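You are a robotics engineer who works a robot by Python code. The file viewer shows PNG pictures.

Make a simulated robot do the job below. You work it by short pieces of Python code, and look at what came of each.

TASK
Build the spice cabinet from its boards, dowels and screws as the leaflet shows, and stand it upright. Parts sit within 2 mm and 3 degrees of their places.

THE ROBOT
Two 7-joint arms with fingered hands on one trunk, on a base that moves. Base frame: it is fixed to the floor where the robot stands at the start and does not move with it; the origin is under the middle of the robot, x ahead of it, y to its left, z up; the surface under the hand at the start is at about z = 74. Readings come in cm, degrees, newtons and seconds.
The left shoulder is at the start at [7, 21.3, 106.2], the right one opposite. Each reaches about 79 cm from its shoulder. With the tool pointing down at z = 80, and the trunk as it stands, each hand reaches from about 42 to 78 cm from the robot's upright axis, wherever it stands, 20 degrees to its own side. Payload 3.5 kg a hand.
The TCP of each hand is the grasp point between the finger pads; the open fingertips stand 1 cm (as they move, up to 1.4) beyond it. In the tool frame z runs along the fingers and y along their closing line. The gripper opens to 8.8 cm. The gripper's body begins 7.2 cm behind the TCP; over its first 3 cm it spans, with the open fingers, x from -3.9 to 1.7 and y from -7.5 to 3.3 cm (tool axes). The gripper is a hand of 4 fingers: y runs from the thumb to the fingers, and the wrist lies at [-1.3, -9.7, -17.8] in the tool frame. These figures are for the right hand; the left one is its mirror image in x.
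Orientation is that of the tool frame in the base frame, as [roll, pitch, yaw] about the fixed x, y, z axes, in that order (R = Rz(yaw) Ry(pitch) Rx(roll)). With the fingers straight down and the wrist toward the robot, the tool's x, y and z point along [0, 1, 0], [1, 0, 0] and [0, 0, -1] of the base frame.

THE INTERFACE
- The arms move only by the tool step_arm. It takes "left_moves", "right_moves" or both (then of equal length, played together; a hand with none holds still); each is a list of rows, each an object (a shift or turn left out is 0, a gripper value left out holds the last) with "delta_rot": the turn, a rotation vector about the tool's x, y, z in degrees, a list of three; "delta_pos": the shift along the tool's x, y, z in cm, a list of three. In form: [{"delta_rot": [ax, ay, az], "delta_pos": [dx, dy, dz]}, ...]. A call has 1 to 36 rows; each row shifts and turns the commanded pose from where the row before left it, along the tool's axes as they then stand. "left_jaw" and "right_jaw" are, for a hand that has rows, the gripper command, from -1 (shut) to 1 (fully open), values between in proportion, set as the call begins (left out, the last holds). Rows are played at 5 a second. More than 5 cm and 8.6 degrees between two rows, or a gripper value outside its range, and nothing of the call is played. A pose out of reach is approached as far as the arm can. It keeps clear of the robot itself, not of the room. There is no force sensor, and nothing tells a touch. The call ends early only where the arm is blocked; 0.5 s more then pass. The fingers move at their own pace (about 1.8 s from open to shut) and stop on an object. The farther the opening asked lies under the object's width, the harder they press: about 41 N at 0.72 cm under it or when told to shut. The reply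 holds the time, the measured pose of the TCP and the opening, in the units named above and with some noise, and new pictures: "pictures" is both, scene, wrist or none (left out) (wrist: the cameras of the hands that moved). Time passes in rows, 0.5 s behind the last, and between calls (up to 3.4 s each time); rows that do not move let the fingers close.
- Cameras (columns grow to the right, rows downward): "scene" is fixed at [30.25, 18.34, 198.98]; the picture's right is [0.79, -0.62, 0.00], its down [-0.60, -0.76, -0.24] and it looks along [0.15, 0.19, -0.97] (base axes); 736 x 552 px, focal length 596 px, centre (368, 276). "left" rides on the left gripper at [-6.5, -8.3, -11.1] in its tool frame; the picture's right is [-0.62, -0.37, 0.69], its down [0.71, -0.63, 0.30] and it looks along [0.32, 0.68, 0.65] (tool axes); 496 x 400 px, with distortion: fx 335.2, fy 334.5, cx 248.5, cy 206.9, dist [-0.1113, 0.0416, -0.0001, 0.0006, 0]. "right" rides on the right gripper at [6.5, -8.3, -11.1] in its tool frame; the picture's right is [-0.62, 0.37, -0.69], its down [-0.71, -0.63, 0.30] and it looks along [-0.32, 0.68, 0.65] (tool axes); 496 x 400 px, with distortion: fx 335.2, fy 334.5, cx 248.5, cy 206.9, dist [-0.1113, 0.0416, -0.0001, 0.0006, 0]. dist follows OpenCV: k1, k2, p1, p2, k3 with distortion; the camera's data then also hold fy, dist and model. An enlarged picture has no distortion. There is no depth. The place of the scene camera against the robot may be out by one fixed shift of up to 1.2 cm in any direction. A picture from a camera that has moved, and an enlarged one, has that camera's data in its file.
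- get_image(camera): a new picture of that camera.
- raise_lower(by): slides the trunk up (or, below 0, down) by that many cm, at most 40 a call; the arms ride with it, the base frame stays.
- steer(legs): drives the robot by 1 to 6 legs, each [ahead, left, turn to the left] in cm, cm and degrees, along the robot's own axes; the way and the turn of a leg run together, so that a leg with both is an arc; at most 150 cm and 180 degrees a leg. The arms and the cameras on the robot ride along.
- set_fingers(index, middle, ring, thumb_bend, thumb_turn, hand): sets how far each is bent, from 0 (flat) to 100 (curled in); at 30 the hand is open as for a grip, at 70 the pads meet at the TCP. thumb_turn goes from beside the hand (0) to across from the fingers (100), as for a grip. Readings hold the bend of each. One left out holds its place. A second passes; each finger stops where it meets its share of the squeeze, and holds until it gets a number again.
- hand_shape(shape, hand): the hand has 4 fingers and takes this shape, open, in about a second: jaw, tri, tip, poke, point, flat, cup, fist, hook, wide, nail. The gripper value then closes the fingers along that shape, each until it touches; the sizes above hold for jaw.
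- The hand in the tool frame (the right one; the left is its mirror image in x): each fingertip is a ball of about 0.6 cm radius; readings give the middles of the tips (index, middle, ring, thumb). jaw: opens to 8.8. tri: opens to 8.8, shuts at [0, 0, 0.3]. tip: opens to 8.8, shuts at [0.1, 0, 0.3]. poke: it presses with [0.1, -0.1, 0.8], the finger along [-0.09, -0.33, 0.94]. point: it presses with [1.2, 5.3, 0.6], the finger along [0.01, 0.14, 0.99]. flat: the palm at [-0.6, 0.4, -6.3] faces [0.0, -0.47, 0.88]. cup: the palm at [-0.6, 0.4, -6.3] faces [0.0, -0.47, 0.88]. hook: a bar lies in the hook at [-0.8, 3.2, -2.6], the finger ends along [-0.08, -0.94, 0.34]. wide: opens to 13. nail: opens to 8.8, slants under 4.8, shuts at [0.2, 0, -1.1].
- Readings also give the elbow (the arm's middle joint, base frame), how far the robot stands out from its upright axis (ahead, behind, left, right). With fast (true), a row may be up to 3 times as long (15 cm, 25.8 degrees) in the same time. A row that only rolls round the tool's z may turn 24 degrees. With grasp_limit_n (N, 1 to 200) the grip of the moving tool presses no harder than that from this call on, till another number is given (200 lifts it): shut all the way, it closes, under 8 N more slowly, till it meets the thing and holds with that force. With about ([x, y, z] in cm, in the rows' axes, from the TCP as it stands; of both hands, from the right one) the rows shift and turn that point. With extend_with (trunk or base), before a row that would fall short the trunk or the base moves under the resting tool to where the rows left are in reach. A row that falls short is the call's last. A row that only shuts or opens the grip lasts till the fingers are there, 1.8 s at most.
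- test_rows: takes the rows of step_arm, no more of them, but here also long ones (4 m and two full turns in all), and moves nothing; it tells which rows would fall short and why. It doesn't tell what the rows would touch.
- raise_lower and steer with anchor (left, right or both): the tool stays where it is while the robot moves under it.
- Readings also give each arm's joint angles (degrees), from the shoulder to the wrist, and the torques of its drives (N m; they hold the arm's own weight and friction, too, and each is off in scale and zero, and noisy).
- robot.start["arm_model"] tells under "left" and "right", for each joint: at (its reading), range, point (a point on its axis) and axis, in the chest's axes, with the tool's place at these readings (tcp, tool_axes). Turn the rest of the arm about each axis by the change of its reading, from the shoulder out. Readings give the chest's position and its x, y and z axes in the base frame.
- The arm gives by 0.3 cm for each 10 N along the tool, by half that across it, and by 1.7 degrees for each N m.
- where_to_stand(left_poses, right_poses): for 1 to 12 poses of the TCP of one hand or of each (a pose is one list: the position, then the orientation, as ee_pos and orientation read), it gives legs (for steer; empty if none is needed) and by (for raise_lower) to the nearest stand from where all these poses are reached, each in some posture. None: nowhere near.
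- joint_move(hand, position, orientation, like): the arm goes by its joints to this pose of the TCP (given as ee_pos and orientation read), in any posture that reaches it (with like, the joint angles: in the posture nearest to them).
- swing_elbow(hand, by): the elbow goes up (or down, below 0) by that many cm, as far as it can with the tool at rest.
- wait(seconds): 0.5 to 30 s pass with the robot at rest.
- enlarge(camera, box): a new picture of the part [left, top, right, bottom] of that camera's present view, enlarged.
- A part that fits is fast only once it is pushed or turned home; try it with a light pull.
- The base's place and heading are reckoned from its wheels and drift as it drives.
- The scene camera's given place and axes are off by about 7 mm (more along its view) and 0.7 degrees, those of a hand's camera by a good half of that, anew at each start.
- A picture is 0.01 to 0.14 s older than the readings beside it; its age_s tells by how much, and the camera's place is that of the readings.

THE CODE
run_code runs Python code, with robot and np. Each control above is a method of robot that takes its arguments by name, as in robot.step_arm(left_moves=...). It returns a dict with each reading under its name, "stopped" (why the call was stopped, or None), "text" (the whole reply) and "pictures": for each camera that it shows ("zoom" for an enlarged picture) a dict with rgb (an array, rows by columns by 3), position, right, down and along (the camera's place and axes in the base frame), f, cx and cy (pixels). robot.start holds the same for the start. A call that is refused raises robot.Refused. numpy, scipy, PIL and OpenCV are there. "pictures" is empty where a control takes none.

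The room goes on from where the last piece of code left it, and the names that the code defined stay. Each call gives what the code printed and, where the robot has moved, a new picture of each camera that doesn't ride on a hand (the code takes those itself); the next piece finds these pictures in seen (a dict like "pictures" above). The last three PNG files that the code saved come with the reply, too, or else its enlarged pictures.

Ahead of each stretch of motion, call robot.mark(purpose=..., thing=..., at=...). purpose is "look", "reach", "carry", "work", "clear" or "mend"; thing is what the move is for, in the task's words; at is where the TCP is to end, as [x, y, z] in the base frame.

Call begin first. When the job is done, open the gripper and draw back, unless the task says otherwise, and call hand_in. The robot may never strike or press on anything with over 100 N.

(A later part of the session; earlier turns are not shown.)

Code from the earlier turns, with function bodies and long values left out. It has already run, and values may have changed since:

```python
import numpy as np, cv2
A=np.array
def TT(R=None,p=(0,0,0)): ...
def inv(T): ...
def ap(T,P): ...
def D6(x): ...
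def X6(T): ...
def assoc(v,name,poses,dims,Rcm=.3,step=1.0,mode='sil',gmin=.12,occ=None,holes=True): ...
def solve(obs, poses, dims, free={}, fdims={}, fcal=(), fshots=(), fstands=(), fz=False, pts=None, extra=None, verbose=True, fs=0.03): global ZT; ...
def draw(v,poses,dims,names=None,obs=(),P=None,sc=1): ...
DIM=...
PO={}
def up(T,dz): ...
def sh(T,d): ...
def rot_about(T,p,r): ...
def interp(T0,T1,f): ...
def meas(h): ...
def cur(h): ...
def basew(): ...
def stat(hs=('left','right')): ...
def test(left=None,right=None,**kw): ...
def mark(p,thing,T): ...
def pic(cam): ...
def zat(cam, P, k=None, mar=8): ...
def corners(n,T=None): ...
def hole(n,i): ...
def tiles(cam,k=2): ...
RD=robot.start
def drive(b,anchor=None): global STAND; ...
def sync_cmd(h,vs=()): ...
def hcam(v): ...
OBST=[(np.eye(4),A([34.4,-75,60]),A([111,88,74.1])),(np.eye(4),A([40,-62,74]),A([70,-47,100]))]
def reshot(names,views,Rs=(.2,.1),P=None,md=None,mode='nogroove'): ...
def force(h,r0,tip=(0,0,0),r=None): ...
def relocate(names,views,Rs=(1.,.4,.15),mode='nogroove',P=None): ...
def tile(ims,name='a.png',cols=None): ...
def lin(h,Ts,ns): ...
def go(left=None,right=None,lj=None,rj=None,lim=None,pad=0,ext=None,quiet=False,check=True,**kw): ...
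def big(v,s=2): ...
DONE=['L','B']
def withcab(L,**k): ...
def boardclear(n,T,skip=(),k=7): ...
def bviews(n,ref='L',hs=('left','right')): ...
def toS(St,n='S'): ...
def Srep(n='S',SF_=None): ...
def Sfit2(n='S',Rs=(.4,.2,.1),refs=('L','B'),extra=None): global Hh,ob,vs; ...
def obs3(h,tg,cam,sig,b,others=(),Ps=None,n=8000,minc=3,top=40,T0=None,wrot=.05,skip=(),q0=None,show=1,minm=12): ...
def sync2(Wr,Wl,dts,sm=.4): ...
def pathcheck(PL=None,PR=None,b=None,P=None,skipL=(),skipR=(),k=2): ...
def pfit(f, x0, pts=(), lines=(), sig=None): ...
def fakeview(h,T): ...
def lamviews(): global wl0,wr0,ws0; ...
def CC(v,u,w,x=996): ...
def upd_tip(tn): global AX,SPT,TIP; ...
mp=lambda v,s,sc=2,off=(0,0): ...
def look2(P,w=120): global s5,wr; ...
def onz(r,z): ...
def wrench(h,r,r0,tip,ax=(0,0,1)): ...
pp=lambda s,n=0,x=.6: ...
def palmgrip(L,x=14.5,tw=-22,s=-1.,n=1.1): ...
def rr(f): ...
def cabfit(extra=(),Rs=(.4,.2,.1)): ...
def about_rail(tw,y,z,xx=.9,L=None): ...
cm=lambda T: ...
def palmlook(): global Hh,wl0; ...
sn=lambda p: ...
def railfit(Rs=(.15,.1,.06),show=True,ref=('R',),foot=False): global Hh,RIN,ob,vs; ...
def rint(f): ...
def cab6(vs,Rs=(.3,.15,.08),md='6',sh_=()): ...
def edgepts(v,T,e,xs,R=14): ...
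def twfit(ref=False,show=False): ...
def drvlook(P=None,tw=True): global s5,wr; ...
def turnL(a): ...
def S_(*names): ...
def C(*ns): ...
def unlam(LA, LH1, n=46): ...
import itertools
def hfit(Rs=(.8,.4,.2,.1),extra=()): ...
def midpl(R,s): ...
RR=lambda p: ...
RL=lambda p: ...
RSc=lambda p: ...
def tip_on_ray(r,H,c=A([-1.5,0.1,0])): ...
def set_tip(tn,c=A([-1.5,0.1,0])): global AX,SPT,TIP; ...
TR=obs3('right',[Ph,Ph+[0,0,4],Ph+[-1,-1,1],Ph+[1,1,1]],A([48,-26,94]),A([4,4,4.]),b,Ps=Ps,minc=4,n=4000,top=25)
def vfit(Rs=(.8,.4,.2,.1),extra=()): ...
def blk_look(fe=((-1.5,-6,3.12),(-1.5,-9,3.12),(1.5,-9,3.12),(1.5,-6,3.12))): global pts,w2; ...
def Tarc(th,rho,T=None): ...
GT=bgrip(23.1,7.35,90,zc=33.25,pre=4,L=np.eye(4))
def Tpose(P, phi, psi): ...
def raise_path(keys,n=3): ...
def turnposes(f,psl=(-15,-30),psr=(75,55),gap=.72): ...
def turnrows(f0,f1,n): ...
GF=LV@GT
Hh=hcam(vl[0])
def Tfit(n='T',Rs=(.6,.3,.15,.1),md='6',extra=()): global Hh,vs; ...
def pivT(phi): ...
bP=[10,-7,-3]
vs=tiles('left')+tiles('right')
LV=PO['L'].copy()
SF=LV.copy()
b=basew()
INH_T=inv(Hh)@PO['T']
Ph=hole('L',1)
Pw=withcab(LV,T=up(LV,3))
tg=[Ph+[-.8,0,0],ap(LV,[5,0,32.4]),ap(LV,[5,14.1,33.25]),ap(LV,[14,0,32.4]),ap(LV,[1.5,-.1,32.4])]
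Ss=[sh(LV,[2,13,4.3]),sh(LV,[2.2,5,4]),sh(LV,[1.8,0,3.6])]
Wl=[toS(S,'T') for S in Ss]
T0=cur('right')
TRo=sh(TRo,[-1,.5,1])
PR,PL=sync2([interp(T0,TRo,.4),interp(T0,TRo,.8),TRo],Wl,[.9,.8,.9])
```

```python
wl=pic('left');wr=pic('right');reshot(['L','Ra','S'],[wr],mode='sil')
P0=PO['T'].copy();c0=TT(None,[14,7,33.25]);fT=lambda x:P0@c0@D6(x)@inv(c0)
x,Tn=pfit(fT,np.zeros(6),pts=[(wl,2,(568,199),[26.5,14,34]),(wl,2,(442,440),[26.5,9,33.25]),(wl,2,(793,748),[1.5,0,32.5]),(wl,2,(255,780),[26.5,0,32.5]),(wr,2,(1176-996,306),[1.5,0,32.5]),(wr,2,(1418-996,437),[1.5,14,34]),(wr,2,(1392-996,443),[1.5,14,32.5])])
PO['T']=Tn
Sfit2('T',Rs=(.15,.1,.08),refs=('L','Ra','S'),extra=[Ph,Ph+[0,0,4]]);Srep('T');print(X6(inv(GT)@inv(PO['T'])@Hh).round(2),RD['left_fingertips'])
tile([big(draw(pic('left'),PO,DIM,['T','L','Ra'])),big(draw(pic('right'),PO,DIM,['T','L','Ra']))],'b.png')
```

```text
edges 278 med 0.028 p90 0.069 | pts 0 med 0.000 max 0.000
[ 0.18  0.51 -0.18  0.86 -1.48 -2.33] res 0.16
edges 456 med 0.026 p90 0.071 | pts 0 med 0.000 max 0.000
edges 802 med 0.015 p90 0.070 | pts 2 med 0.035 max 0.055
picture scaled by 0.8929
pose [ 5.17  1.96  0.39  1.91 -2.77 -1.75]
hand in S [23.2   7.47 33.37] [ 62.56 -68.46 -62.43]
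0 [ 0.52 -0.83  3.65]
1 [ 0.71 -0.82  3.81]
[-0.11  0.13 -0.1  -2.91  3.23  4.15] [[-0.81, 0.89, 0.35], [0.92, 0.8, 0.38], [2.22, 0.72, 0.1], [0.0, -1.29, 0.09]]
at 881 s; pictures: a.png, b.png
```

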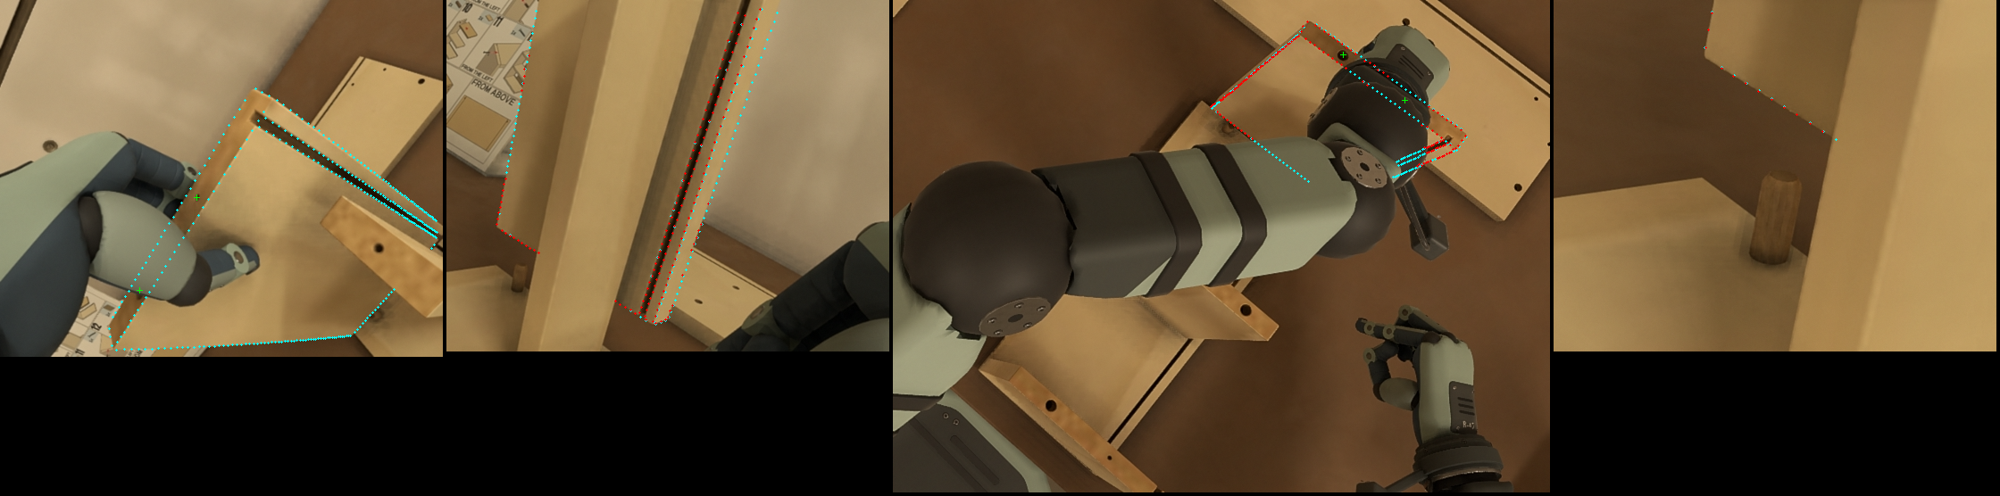

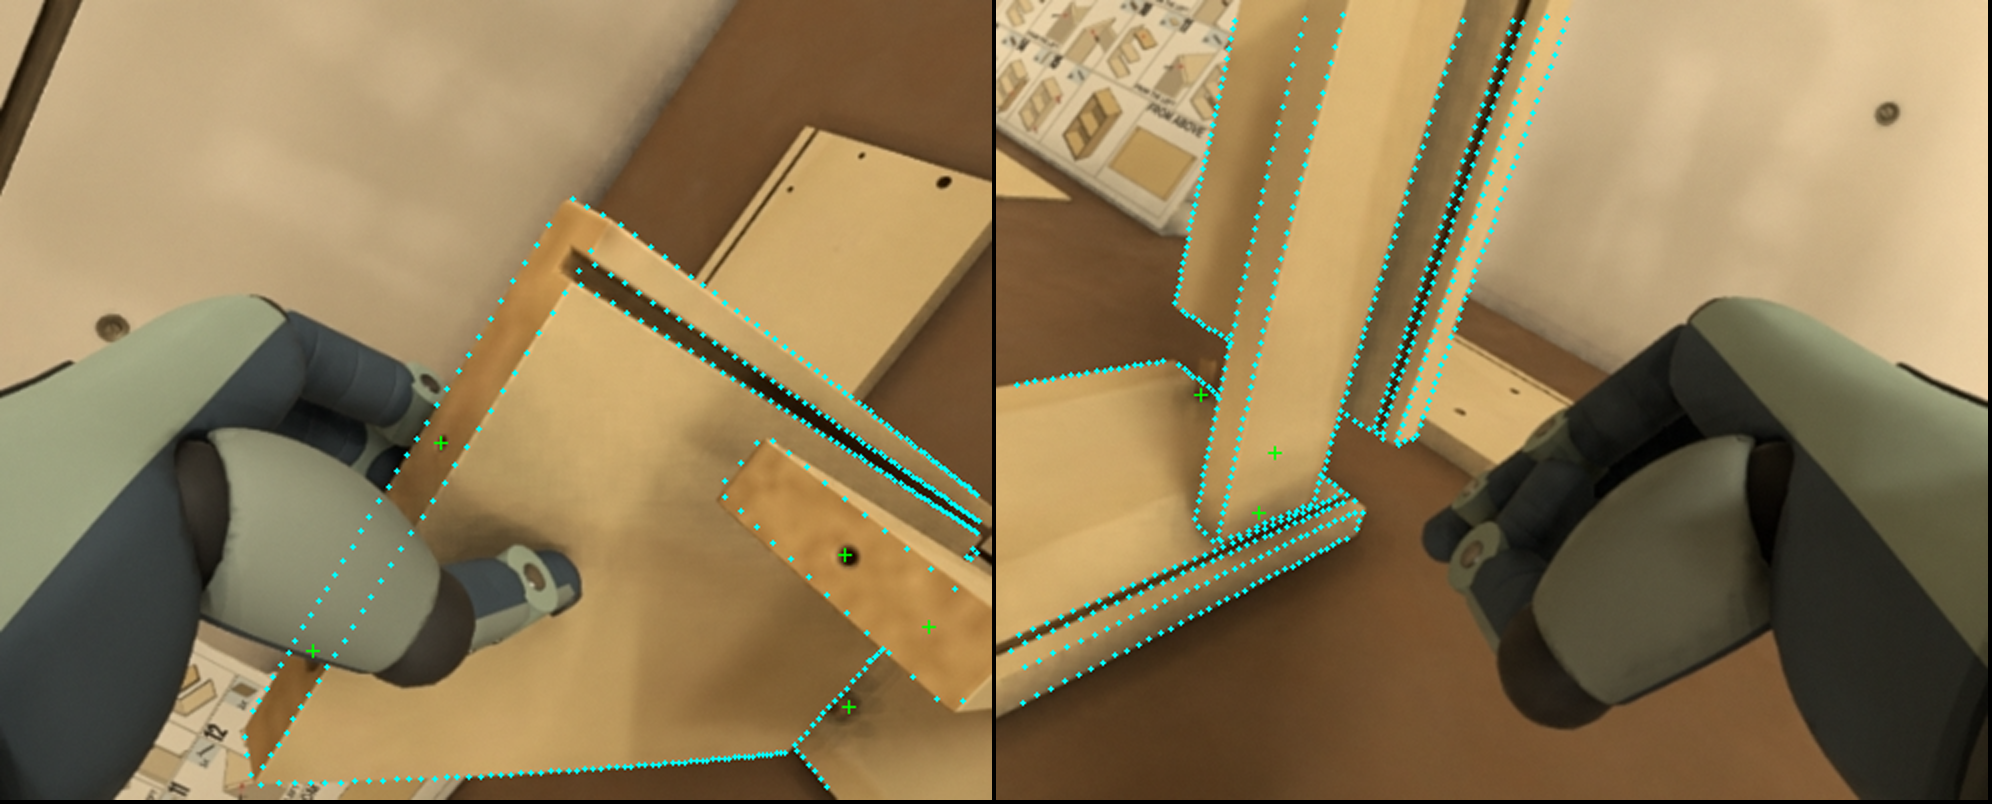

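```python
def Tstep(St,n=4,via=None,Rs=(.3,.15,.1,.08)):
    I=inv(Hh)@PO['T'];T1=toS(St,'T')
    go(left=lin('left',([toS(via,'T')] if via is not None else [])+[T1],([n] if via is not None else [])+[n]),quiet=True)
    PO['T']=St.copy();Sfit2('T',Rs=Rs,refs=('L','Ra','S'),extra=[Ph,Ph+[0,0,4]]);Srep('T');print(X6(inv(GT)@inv(PO['T'])@Hh).round(2))
    tile([big(draw(pic('left'),PO,DIM,['T'])),big(draw(vs[-3],PO,DIM,['T'])),],'a.png');tile([big(draw(vs[-1],PO,DIM,['T'],P=[ap(PO['T'],[1.5,3.5,33.25]),Ph+[0,0,2]]))],'b.png')
mark('work','top board onto its dowel',GF)
Tstep(sh(SF,[.15,0,2.55]),n=5)
```

```text
edges 328 med 0.020 p90 0.046 | pts 0 med 0.000 max 0.000
edges 436 med 0.037 p90 0.091 | pts 0 med 0.000 max 0.000
picture scaled by 0.8929
pose [ 2.71 -0.18  0.1   0.11 -0.04  0.45]
hand in S [23.23  7.48 33.7 ] [ 62.56 -68.87 -62.59]
0 [0.11 0.24 2.66]
1 [0.12 0.24 2.62]
[-0.1   0.46 -0.13 -2.71  2.87  4.13]
at 883 s; pictures: scene, a.png, b.png
```

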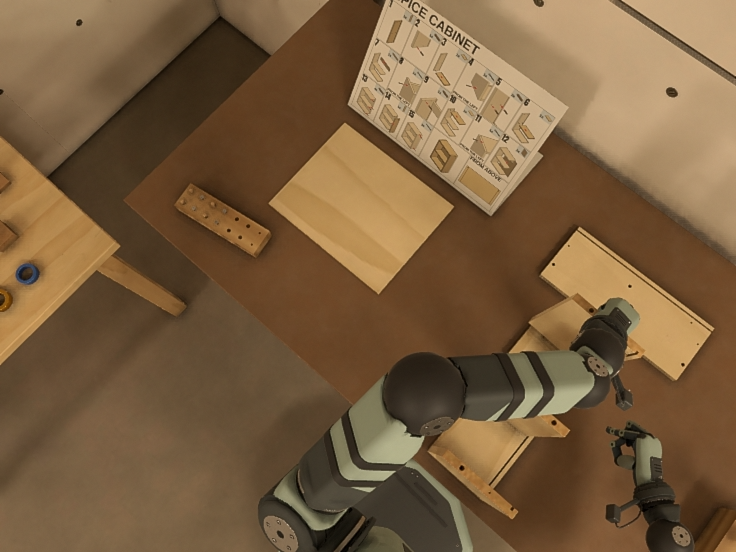

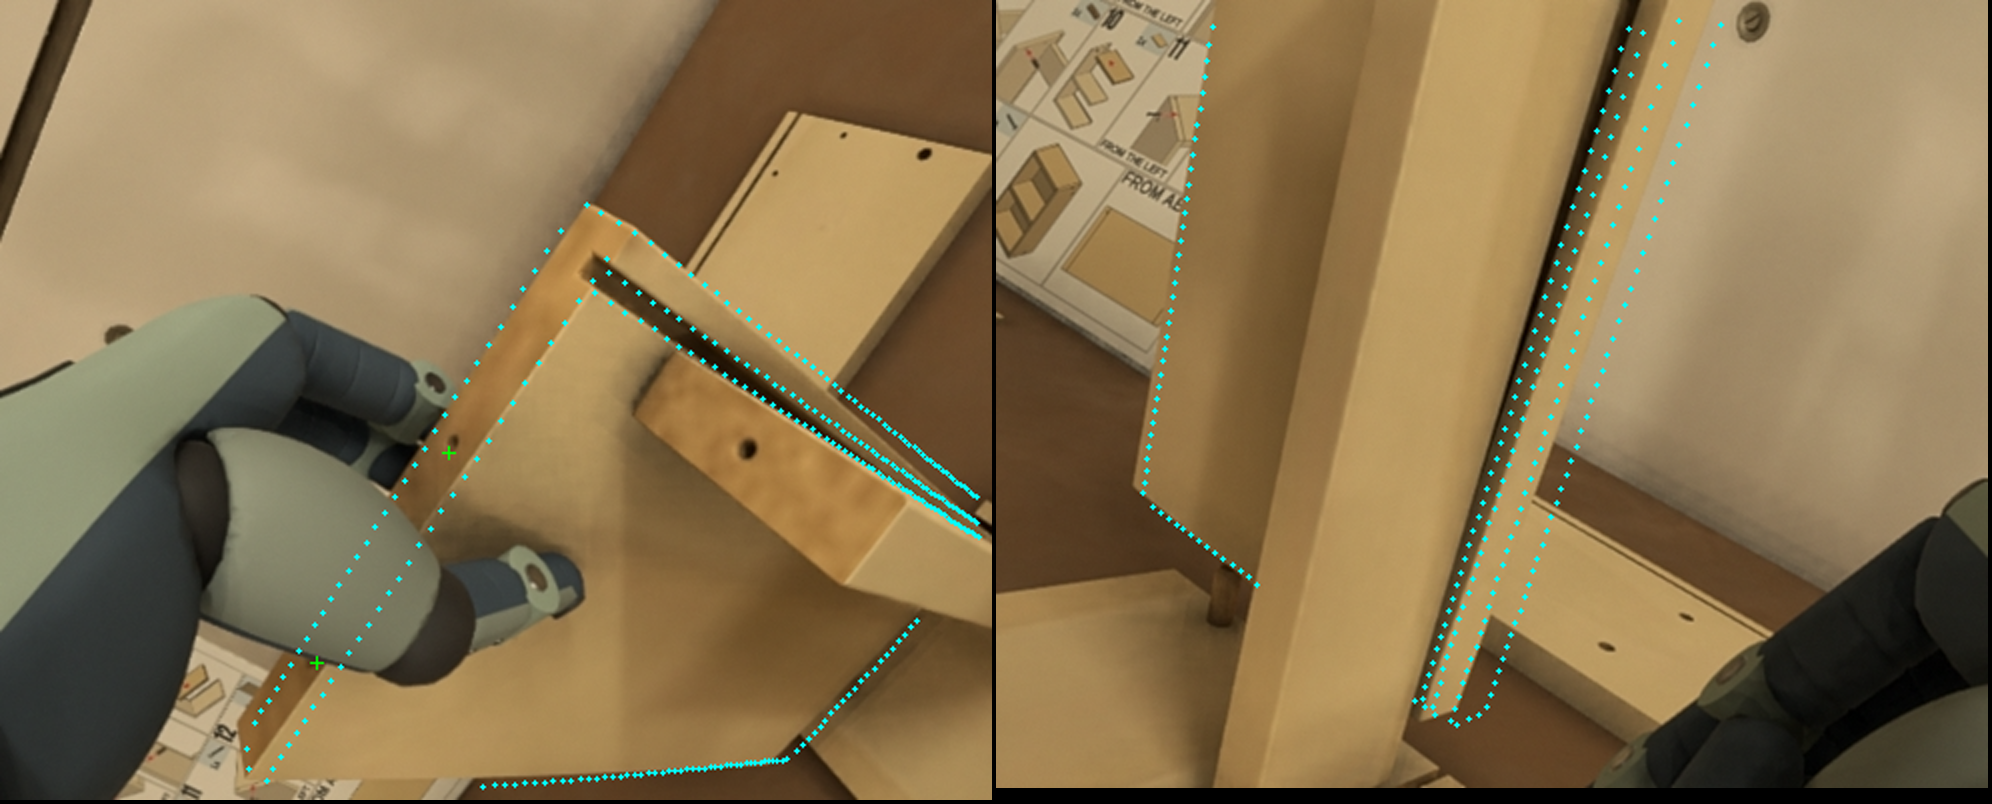

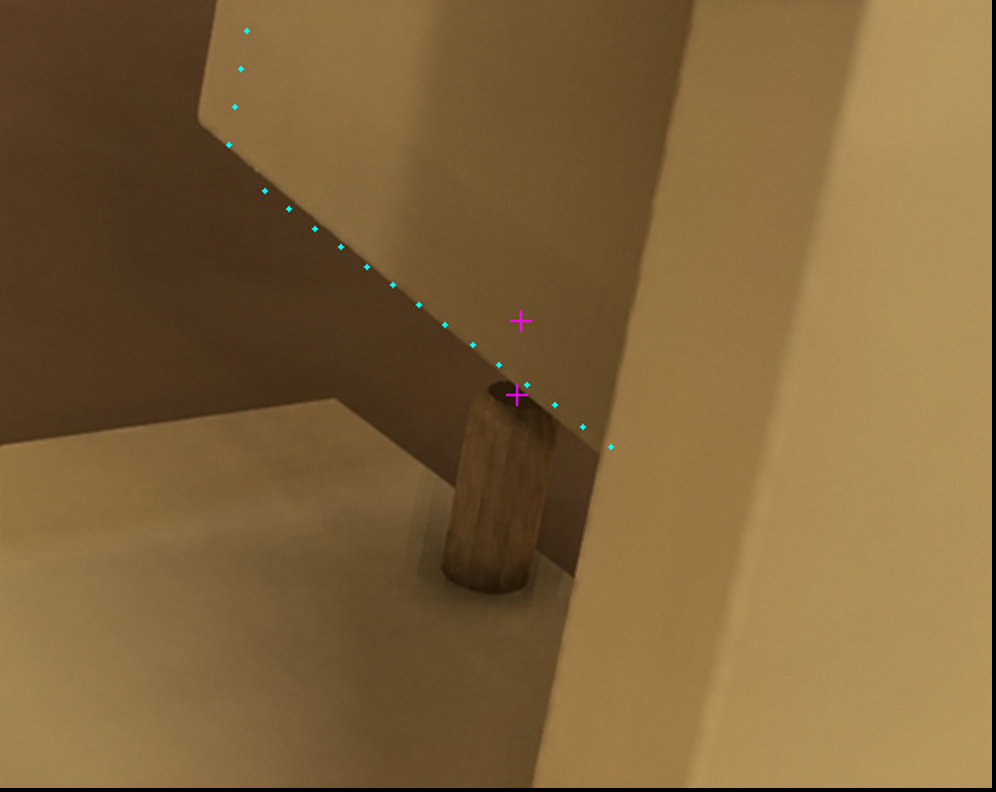

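```python
wl=pic('left');w_r=vs[-3];w_d=vs[-1]
P0=PO['T'].copy()
x,Tn=pfit(fT,np.zeros(6),pts=[(wl,2,(589,204),[26.5,14,34]),(wl,2,(453,441),[26.5,9,33.25]),(wl,2,(774,760),[1.5,0,32.5]),(wl,2,(247,777),[26.5,0,32.5]),(w_r,2,(1134-996,486),[1.5,0,32.5]),(w_r,2,(1457-996,710),[1.5,14,34]),(w_r,2,(1422-996,722),[1.5,14,32.5])])
PO['T']=Tn
Sfit2('T',Rs=(.15,.1,.08),refs=('L','Ra','S'),extra=[Ph,Ph+[0,0,4]]);Srep('T');print(X6(inv(GT)@inv(PO['T'])@Hh).round(2),RD['left_fingertips'])
print('gap to rail',[(ap(inv(LV)@PO['T'],[x_,12,32.5])[2]-32.3).round(2) for x_ in(1.5,24)])
tile([big(draw(pic('left'),PO,DIM,['T'])),big(draw(vs[-3],PO,DIM,['T'])),],'a.png');tile([big(draw(vs[-1],PO,DIM,['T'],P=[ap(PO['T'],[1.5,3.5,33.25]),Ph+[0,0,2]]))],'b.png')
```

```text
[-0.06 -0.27  0.11 -2.26 -0.77  1.54] res 0.12
edges 481 med 0.023 p90 0.067 | pts 0 med 0.000 max 0.000
edges 682 med 0.015 p90 0.074 | pts 2 med 0.044 max 0.054
picture scaled by 0.8929
pose [ 2.99 -1.76  0.17 -1.01 -0.25  2.6 ]
hand in S [23.27  7.48 33.44] [ 62.28 -69.87 -64.94]
0 [0.12 1.11 2.68]
1 [0.02 1.12 2.43]
[-0.11  0.2  -0.17 -2.88  0.76  3.07] [[-1.14, 0.8, 0.38], [0.9, 0.67, 0.27], [2.31, 0.56, 0.01], [-0.12, -1.38, 0.19]]
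gap to rail [np.float64(0.15), np.float64(0.24)]
at 883 s; pictures: a.png, b.png
```

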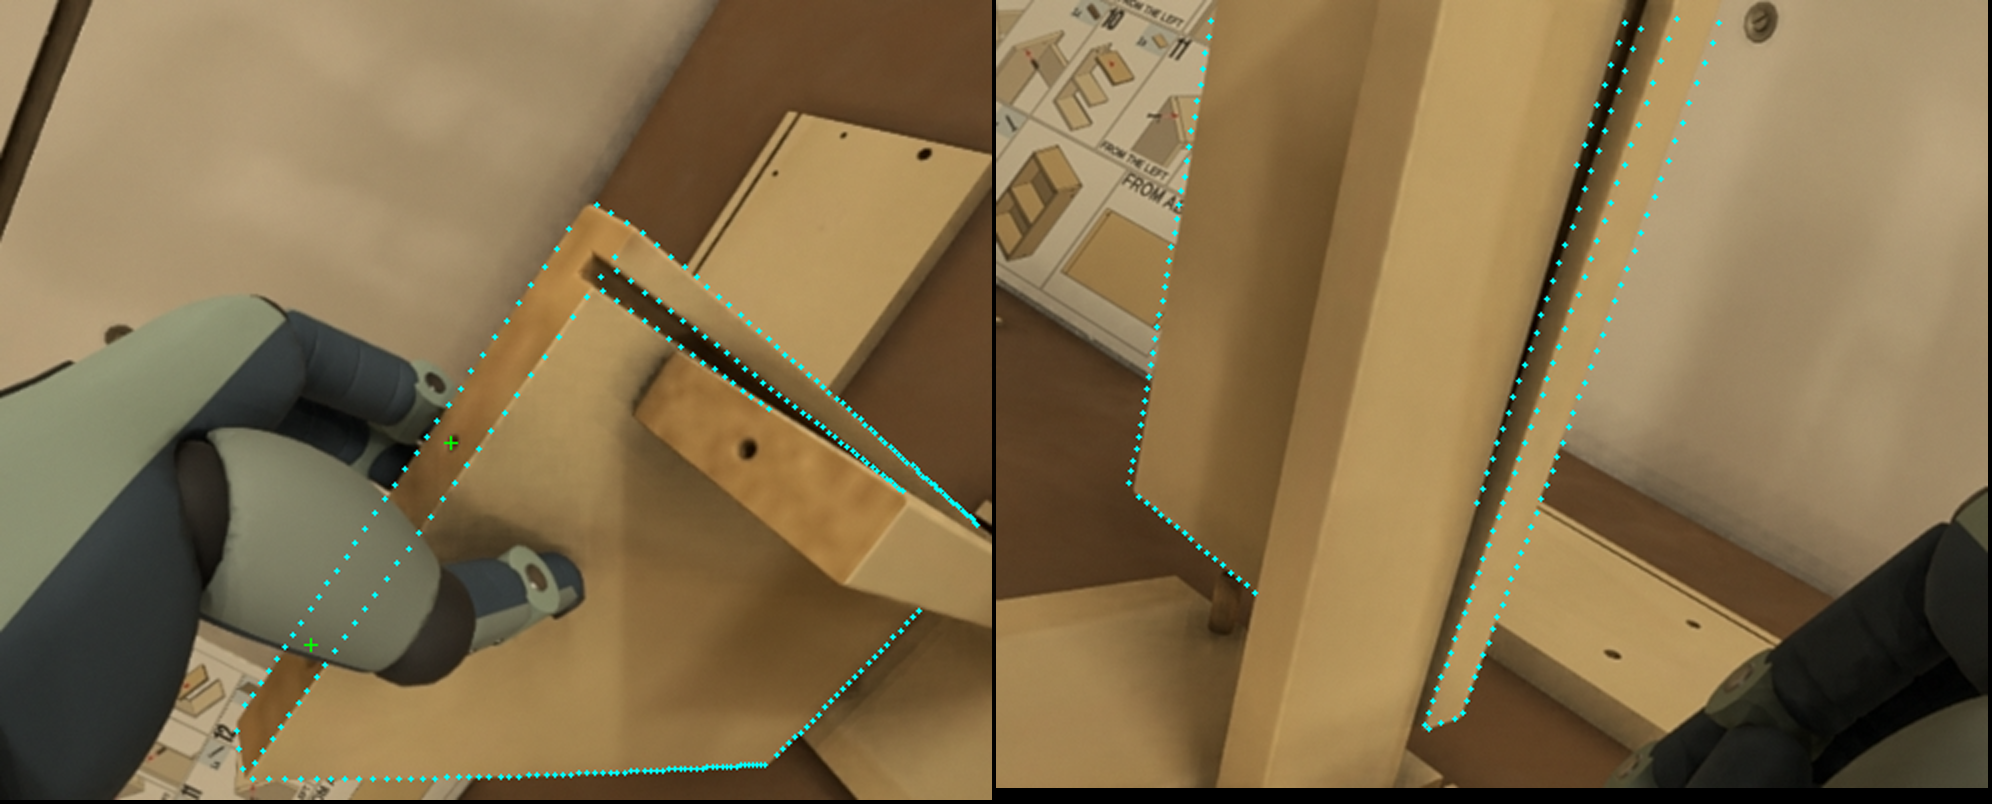

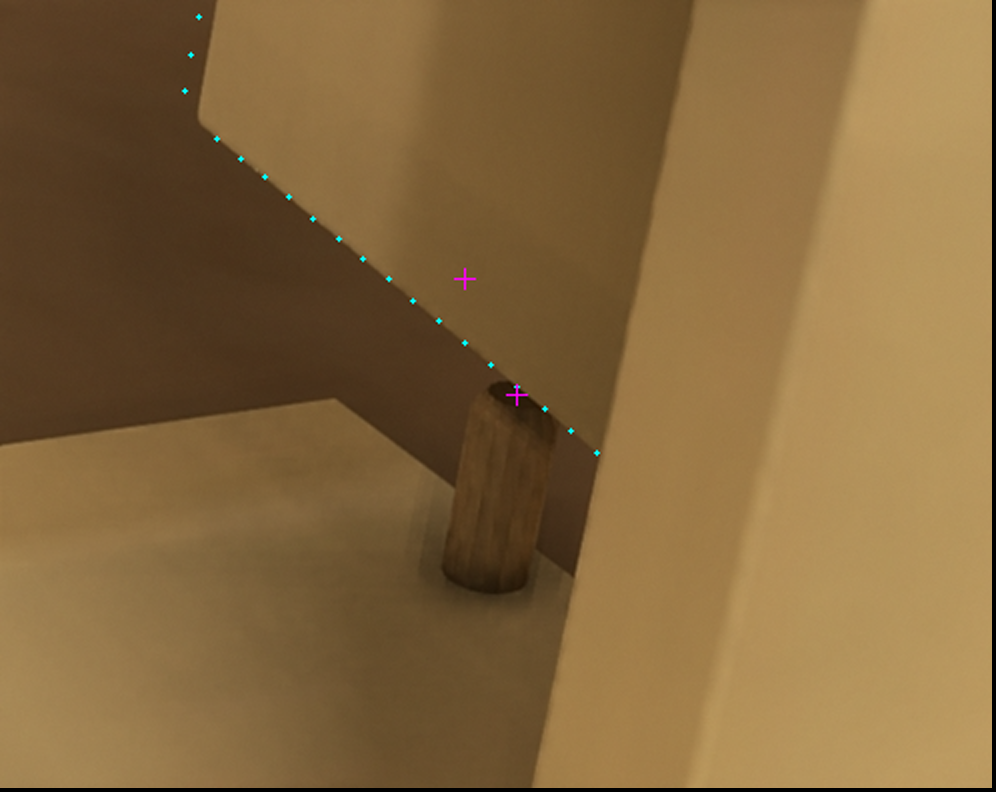

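```python
S_('assoc')
def msfit(n,views,piv,axes,amps,Rs=(.25,.12),top=1):
    P0=PO[n].copy();best=[]
    for a in itertools.product(*amps):
        PO[n]=rot_about(P0,piv,sum(x*ax for x,ax in zip(a,axes)))
        for Rc in Rs:
            ob=sum([assoc(v,n,PO,DIM,Rc,mode='sil',step=.8) for v in views],[]);solve(ob,PO,DIM,{n:'6'},fs=max(Rc/5,.025),verbose=False)
        ob=sum([assoc(v,n,PO,DIM,.07,mode='sil',step=.5) for v in views],[]);best.append((sum(len(np.atleast_2d(o['q'])) for o in ob),a,PO[n].copy()))
    best.sort(key=lambda x:-x[0]);print([(b_[0],b_[1]) for b_ in best[:5]]);PO[n]=best[0][2]
def Tlook():
    v_=bviews('T');reshot(['L','Ra','S'],[v for v in v_ if v['cam']=='right'],mode='sil',Rs=(.2,.1))
    H_=meas('left');msfit('T',v_,H_[:3,3],[H_[:3,1],H_[:3,0]],[(-3,-1.5,0,1.5,3),(-1.2,0,1.2)])
    Sfit2('T',Rs=(.12,.08),refs=('L','Ra','S'),extra=[Ph,Ph+[0,0,4]]);Srep('T');print(X6(inv(GT)@inv(PO['T'])@Hh).round(2),RD['left_fingertips'])
    print('gap to rail',[(ap(inv(LV)@PO['T'],[x_,12,32.5])[2]-32.3).round(2) for x_ in(1.5,24)])
    tile([big(draw(pic('left'),PO,DIM,['T'])),big(draw(vs[-3],PO,DIM,['T'])),],'a.png');tile([big(draw(vs[-1],PO,DIM,['T'],P=[ap(PO['T'],[1.5,3.5,33.25]),Ph+[0,0,2]]))],'b.png')
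St=rot_about(sh(SF,[0,0,2.3]),Ph,[0,0,.4])
go(left=lin('left',[toS(St,'T')],[4]),quiet=True);PO['T']=St.copy()
import time;t0=time.time();Tlook();print(time.time()-t0)
```

```text
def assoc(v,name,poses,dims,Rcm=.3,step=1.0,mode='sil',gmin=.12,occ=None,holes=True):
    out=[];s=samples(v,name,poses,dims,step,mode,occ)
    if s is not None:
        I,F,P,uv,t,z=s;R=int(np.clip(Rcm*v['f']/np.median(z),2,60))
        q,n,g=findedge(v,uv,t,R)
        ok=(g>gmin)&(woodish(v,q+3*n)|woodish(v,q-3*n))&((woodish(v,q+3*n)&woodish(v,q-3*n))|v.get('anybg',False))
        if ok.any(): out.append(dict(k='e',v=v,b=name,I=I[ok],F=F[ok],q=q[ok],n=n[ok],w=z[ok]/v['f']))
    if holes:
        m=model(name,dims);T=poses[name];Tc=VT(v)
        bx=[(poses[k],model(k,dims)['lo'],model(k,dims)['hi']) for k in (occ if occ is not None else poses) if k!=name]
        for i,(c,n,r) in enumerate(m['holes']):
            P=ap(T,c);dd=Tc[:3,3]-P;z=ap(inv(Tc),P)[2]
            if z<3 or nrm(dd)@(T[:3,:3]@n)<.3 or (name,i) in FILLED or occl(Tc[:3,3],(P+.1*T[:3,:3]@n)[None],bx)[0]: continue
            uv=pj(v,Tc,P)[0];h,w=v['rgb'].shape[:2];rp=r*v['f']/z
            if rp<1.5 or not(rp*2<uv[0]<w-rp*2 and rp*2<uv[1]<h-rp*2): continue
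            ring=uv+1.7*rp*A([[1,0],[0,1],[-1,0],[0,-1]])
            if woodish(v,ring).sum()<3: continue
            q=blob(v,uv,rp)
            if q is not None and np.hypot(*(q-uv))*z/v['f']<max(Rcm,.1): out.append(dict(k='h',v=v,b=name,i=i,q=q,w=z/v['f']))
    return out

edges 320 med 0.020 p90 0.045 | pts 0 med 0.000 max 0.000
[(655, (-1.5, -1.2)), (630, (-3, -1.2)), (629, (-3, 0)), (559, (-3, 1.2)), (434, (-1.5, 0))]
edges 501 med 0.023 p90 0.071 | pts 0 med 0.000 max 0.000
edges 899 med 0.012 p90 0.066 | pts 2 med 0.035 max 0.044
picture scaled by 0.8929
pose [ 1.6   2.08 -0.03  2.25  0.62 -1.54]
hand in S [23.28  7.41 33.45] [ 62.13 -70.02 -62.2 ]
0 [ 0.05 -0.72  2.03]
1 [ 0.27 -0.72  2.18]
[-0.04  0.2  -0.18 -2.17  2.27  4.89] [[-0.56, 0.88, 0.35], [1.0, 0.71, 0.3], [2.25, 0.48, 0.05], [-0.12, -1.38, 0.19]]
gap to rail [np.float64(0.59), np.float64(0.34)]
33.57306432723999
at 884 s; pictures: scene, a.png, b.png
```

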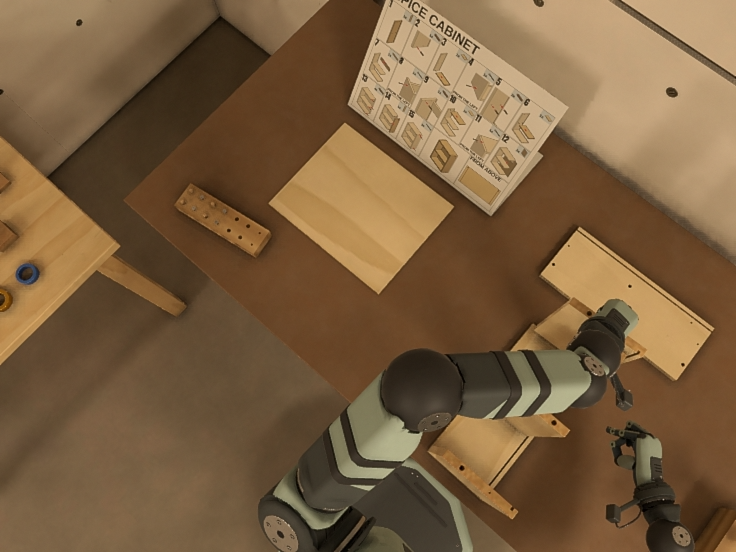

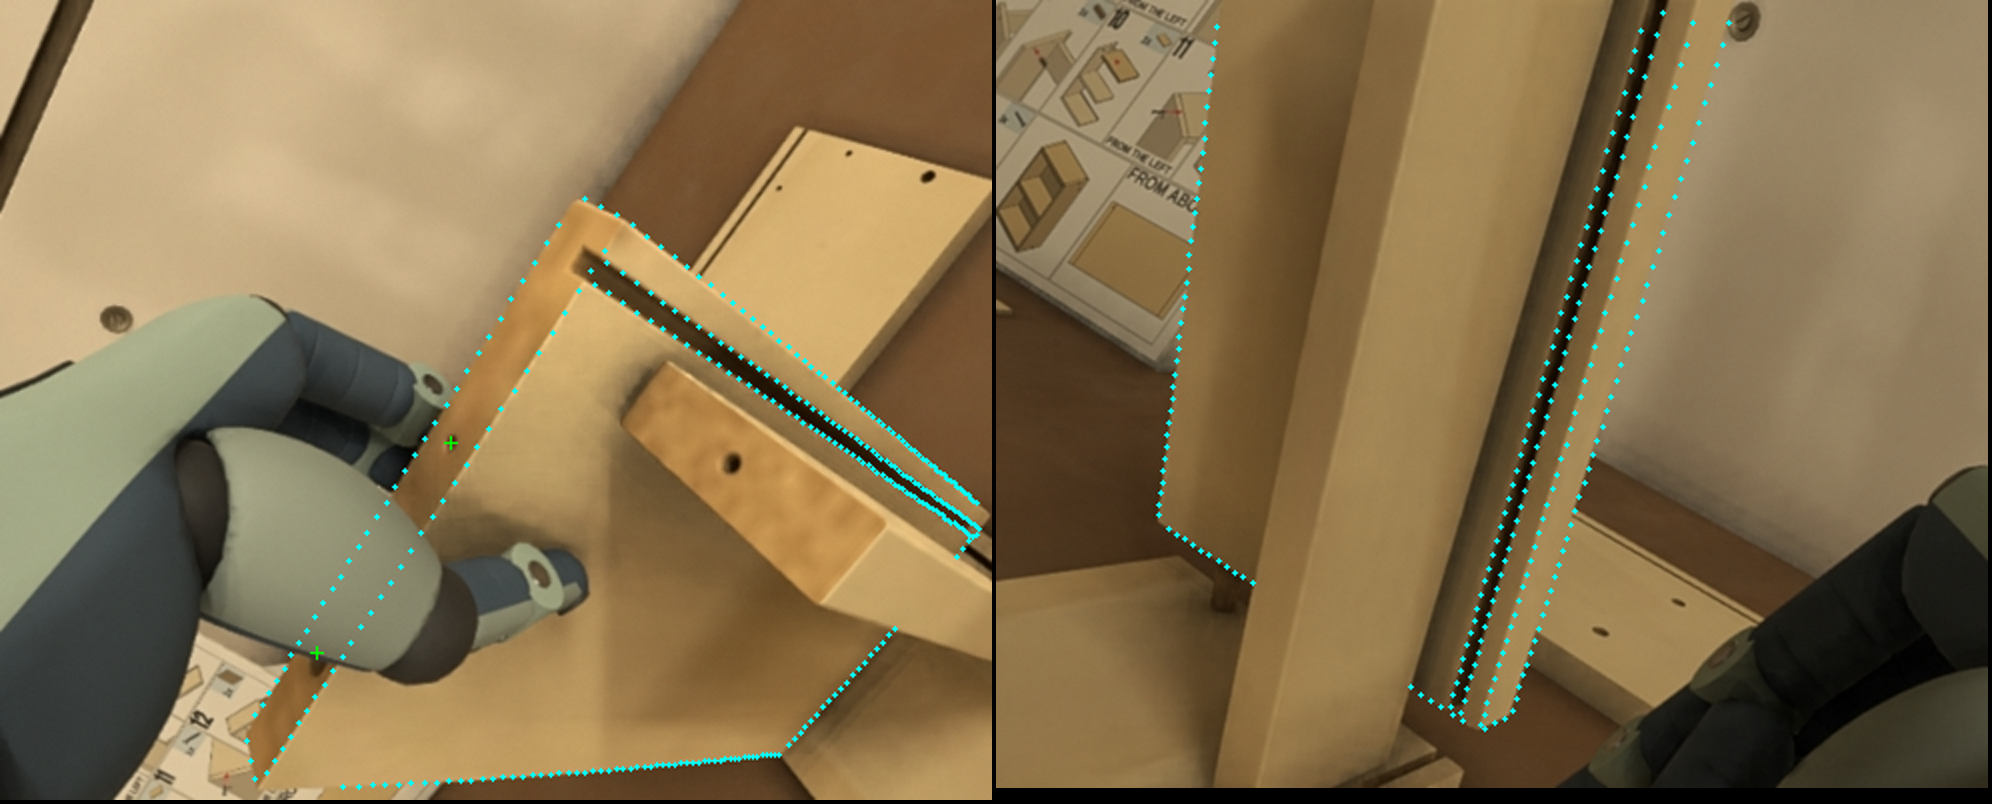

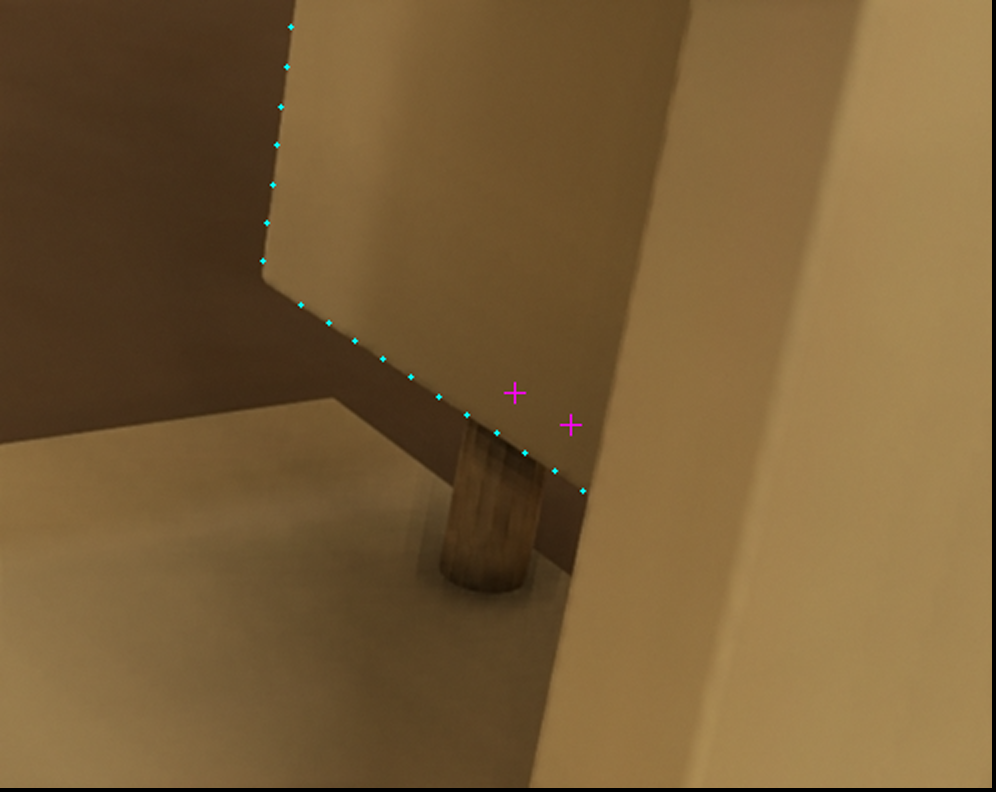

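```python
T0=cur('left');dv=A([-.05,.72,.22])
go(left=lin('left',[up(T0,.22),sh(T0,dv)],[2,6]),quiet=True);PO['T']=sh(PO['T'],dv)
def Tlook(amps=[(-2,0,2),(-1,1)]):
    v_=bviews('T');reshot(['L','Ra','S'],[v for v in v_ if v['cam']=='right'],mode='sil',Rs=(.2,.1))
    H_=meas('left');msfit('T',v_,H_[:3,3],[H_[:3,1],H_[:3,0]],amps)
    Sfit2('T',Rs=(.12,.08),refs=('L','Ra','S'),extra=[Ph,Ph+[0,0,4]]);Srep('T');print(X6(inv(GT)@inv(PO['T'])@Hh).round(2),RD['left_fingertips'])
    print('gap to rail',[(ap(inv(LV)@PO['T'],[x_,12,32.5])[2]-32.3).round(2) for x_ in(1.5,24)])
    tile([big(draw(pic('left'),PO,DIM,['T'])),big(draw(vs[-3],PO,DIM,['T'])),],'a.png');tile([big(draw(vs[-1],PO,DIM,['T'],P=[ap(PO['T'],[1.5,3.5,33.25]),Ph+[0,0,2]]))],'b.png')
Tlook([(-2,0,2),(-1,0,1)])
```

```text
edges 334 med 0.020 p90 0.046 | pts 0 med 0.000 max 0.000
[(528, (0, -1)), (528, (0, 0)), (496, (0, 1)), (418, (-2, 1)), (391, (2, 0))]
edges 484 med 0.024 p90 0.063 | pts 0 med 0.000 max 0.000
edges 717 med 0.012 p90 0.070 | pts 3 med 0.022 max 0.042
picture scaled by 0.8929
pose [ 2.24  2.4  -0.43  4.17  0.03 -1.4 ]
hand in S [23.29  7.4  33.42] [ 60.03 -70.36 -61.51]
0 [-0.27  0.06  2.31]
1 [0.13 0.08 2.45]
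[-0.04  0.18 -0.19 -3.06  1.98  6.67] [[-0.56, 0.88, 0.35], [1.0, 0.71, 0.3], [2.16, 0.53, -0.02], [-0.19, -1.25, 0.23]]
gap to rail [np.float64(0.55), np.float64(0.52)]
at 886 s; pictures: scene, a.png, b.png
```

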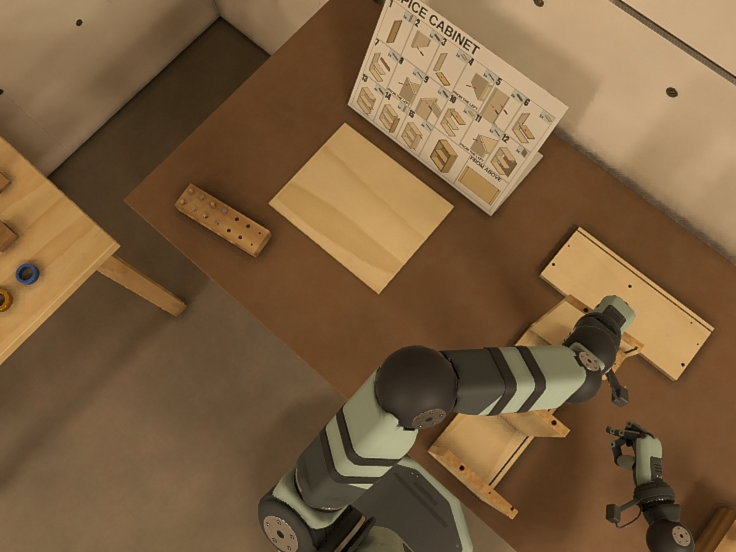

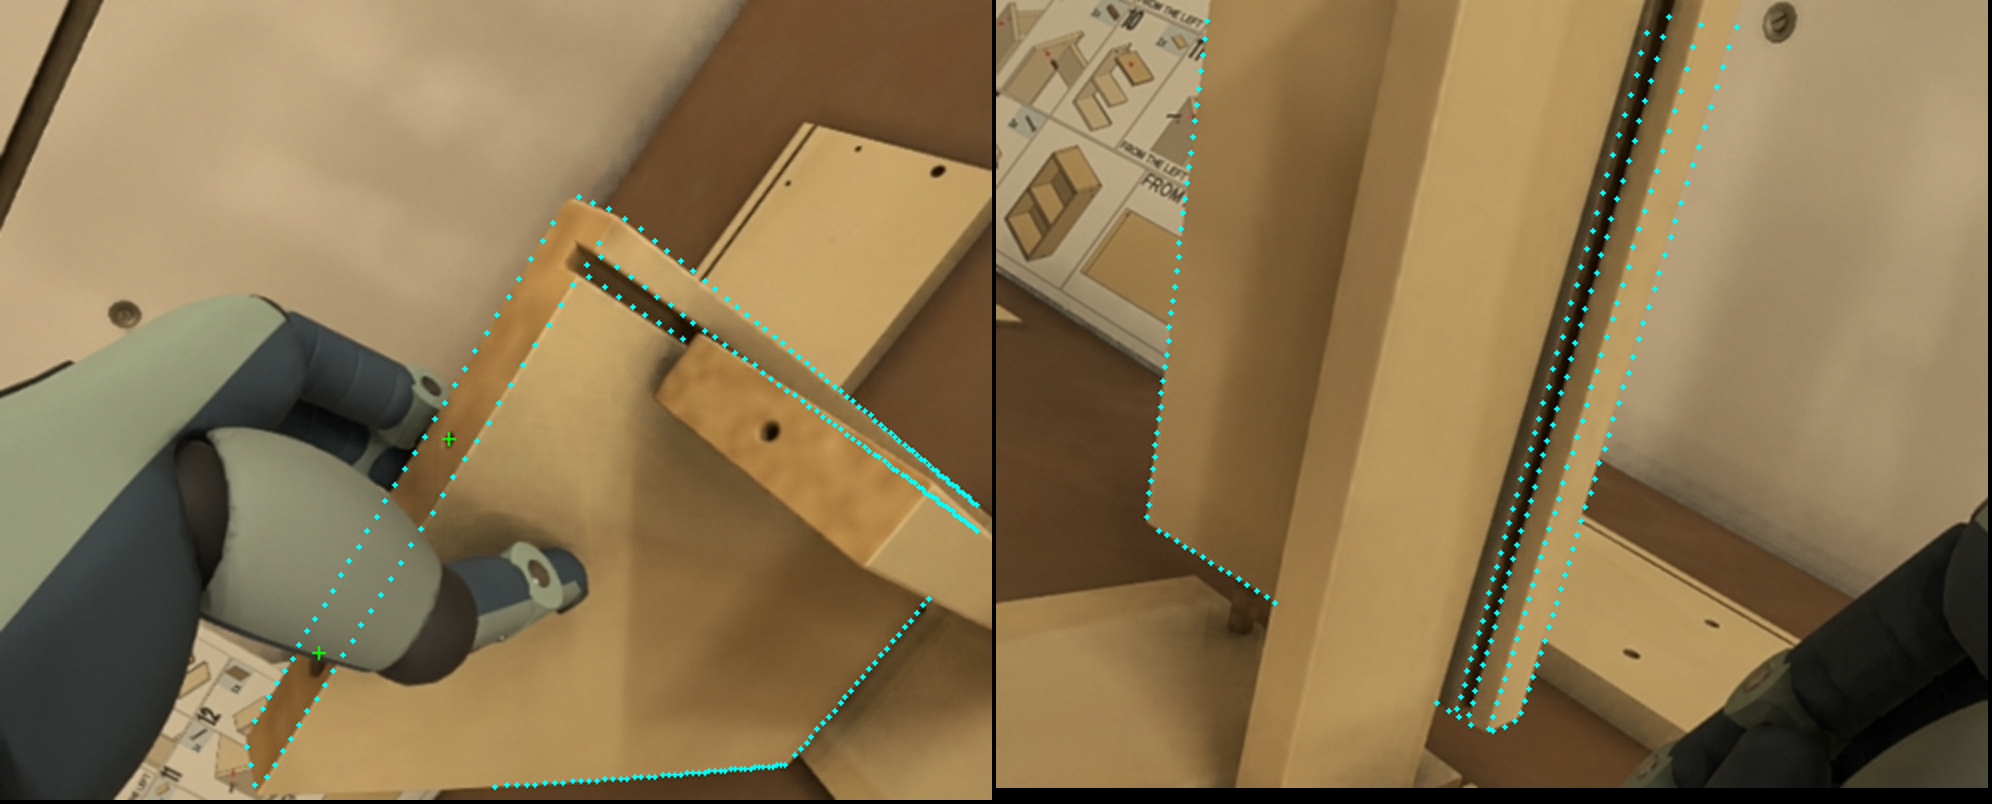

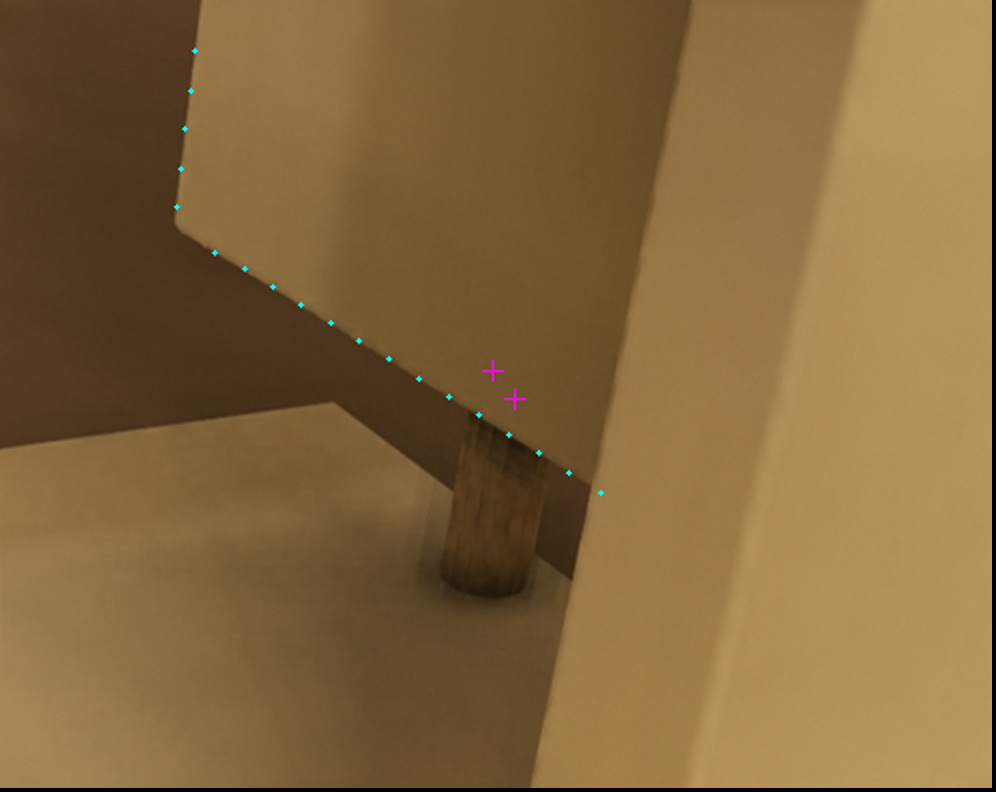

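```python
T0=cur('left');dv=A([.27,-.06,0]);r0=RD;m0=meas('left')
go(left=lin('left',[sh(T0,dv+[0,0,-.1]),sh(T0,dv+[0,0,-1.15])],[3,5]),quiet=True)
print('F',force('left',r0),(meas('left')[:3,3]-m0[:3,3]).round(2))
PO['T']=sh(PO['T'],dv+[0,0,-.75]);Tlook([(-2,0,2),(-1,0,1)])
```

```text
F [ 1.5  1.8 -8.5] [ 0.26 -0.29 -0.87]
edges 339 med 0.014 p90 0.089 | pts 0 med 0.000 max 0.000
[(575, (0, 0)), (574, (0, -1)), (573, (0, 1)), (484, (2, -1)), (407, (2, 0))]
edges 508 med 0.023 p90 0.072 | pts 0 med 0.000 max 0.000
edges 778 med 0.013 p90 0.070 | pts 1 med 0.035 max 0.075
picture scaled by 0.8929
pose [ 1.51  1.51 -0.08  2.5  -0.08 -1.19]
hand in S [23.22  7.43 33.42] [ 60.9  -69.68 -62.88]
0 [ 0.04 -0.02  1.53]
1 [ 0.28 -0.02  1.64]
[-0.06  0.17 -0.12 -3.31  1.8   5.15] [[-0.56, 0.88, 0.35], [1.0, 0.71, 0.3], [2.34, 0.62, 0.01], [-0.06, -1.33, 0.19]]
gap to rail [np.float64(0.61), np.float64(0.63)]
at 888 s; pictures: scene, a.png, b.png
```

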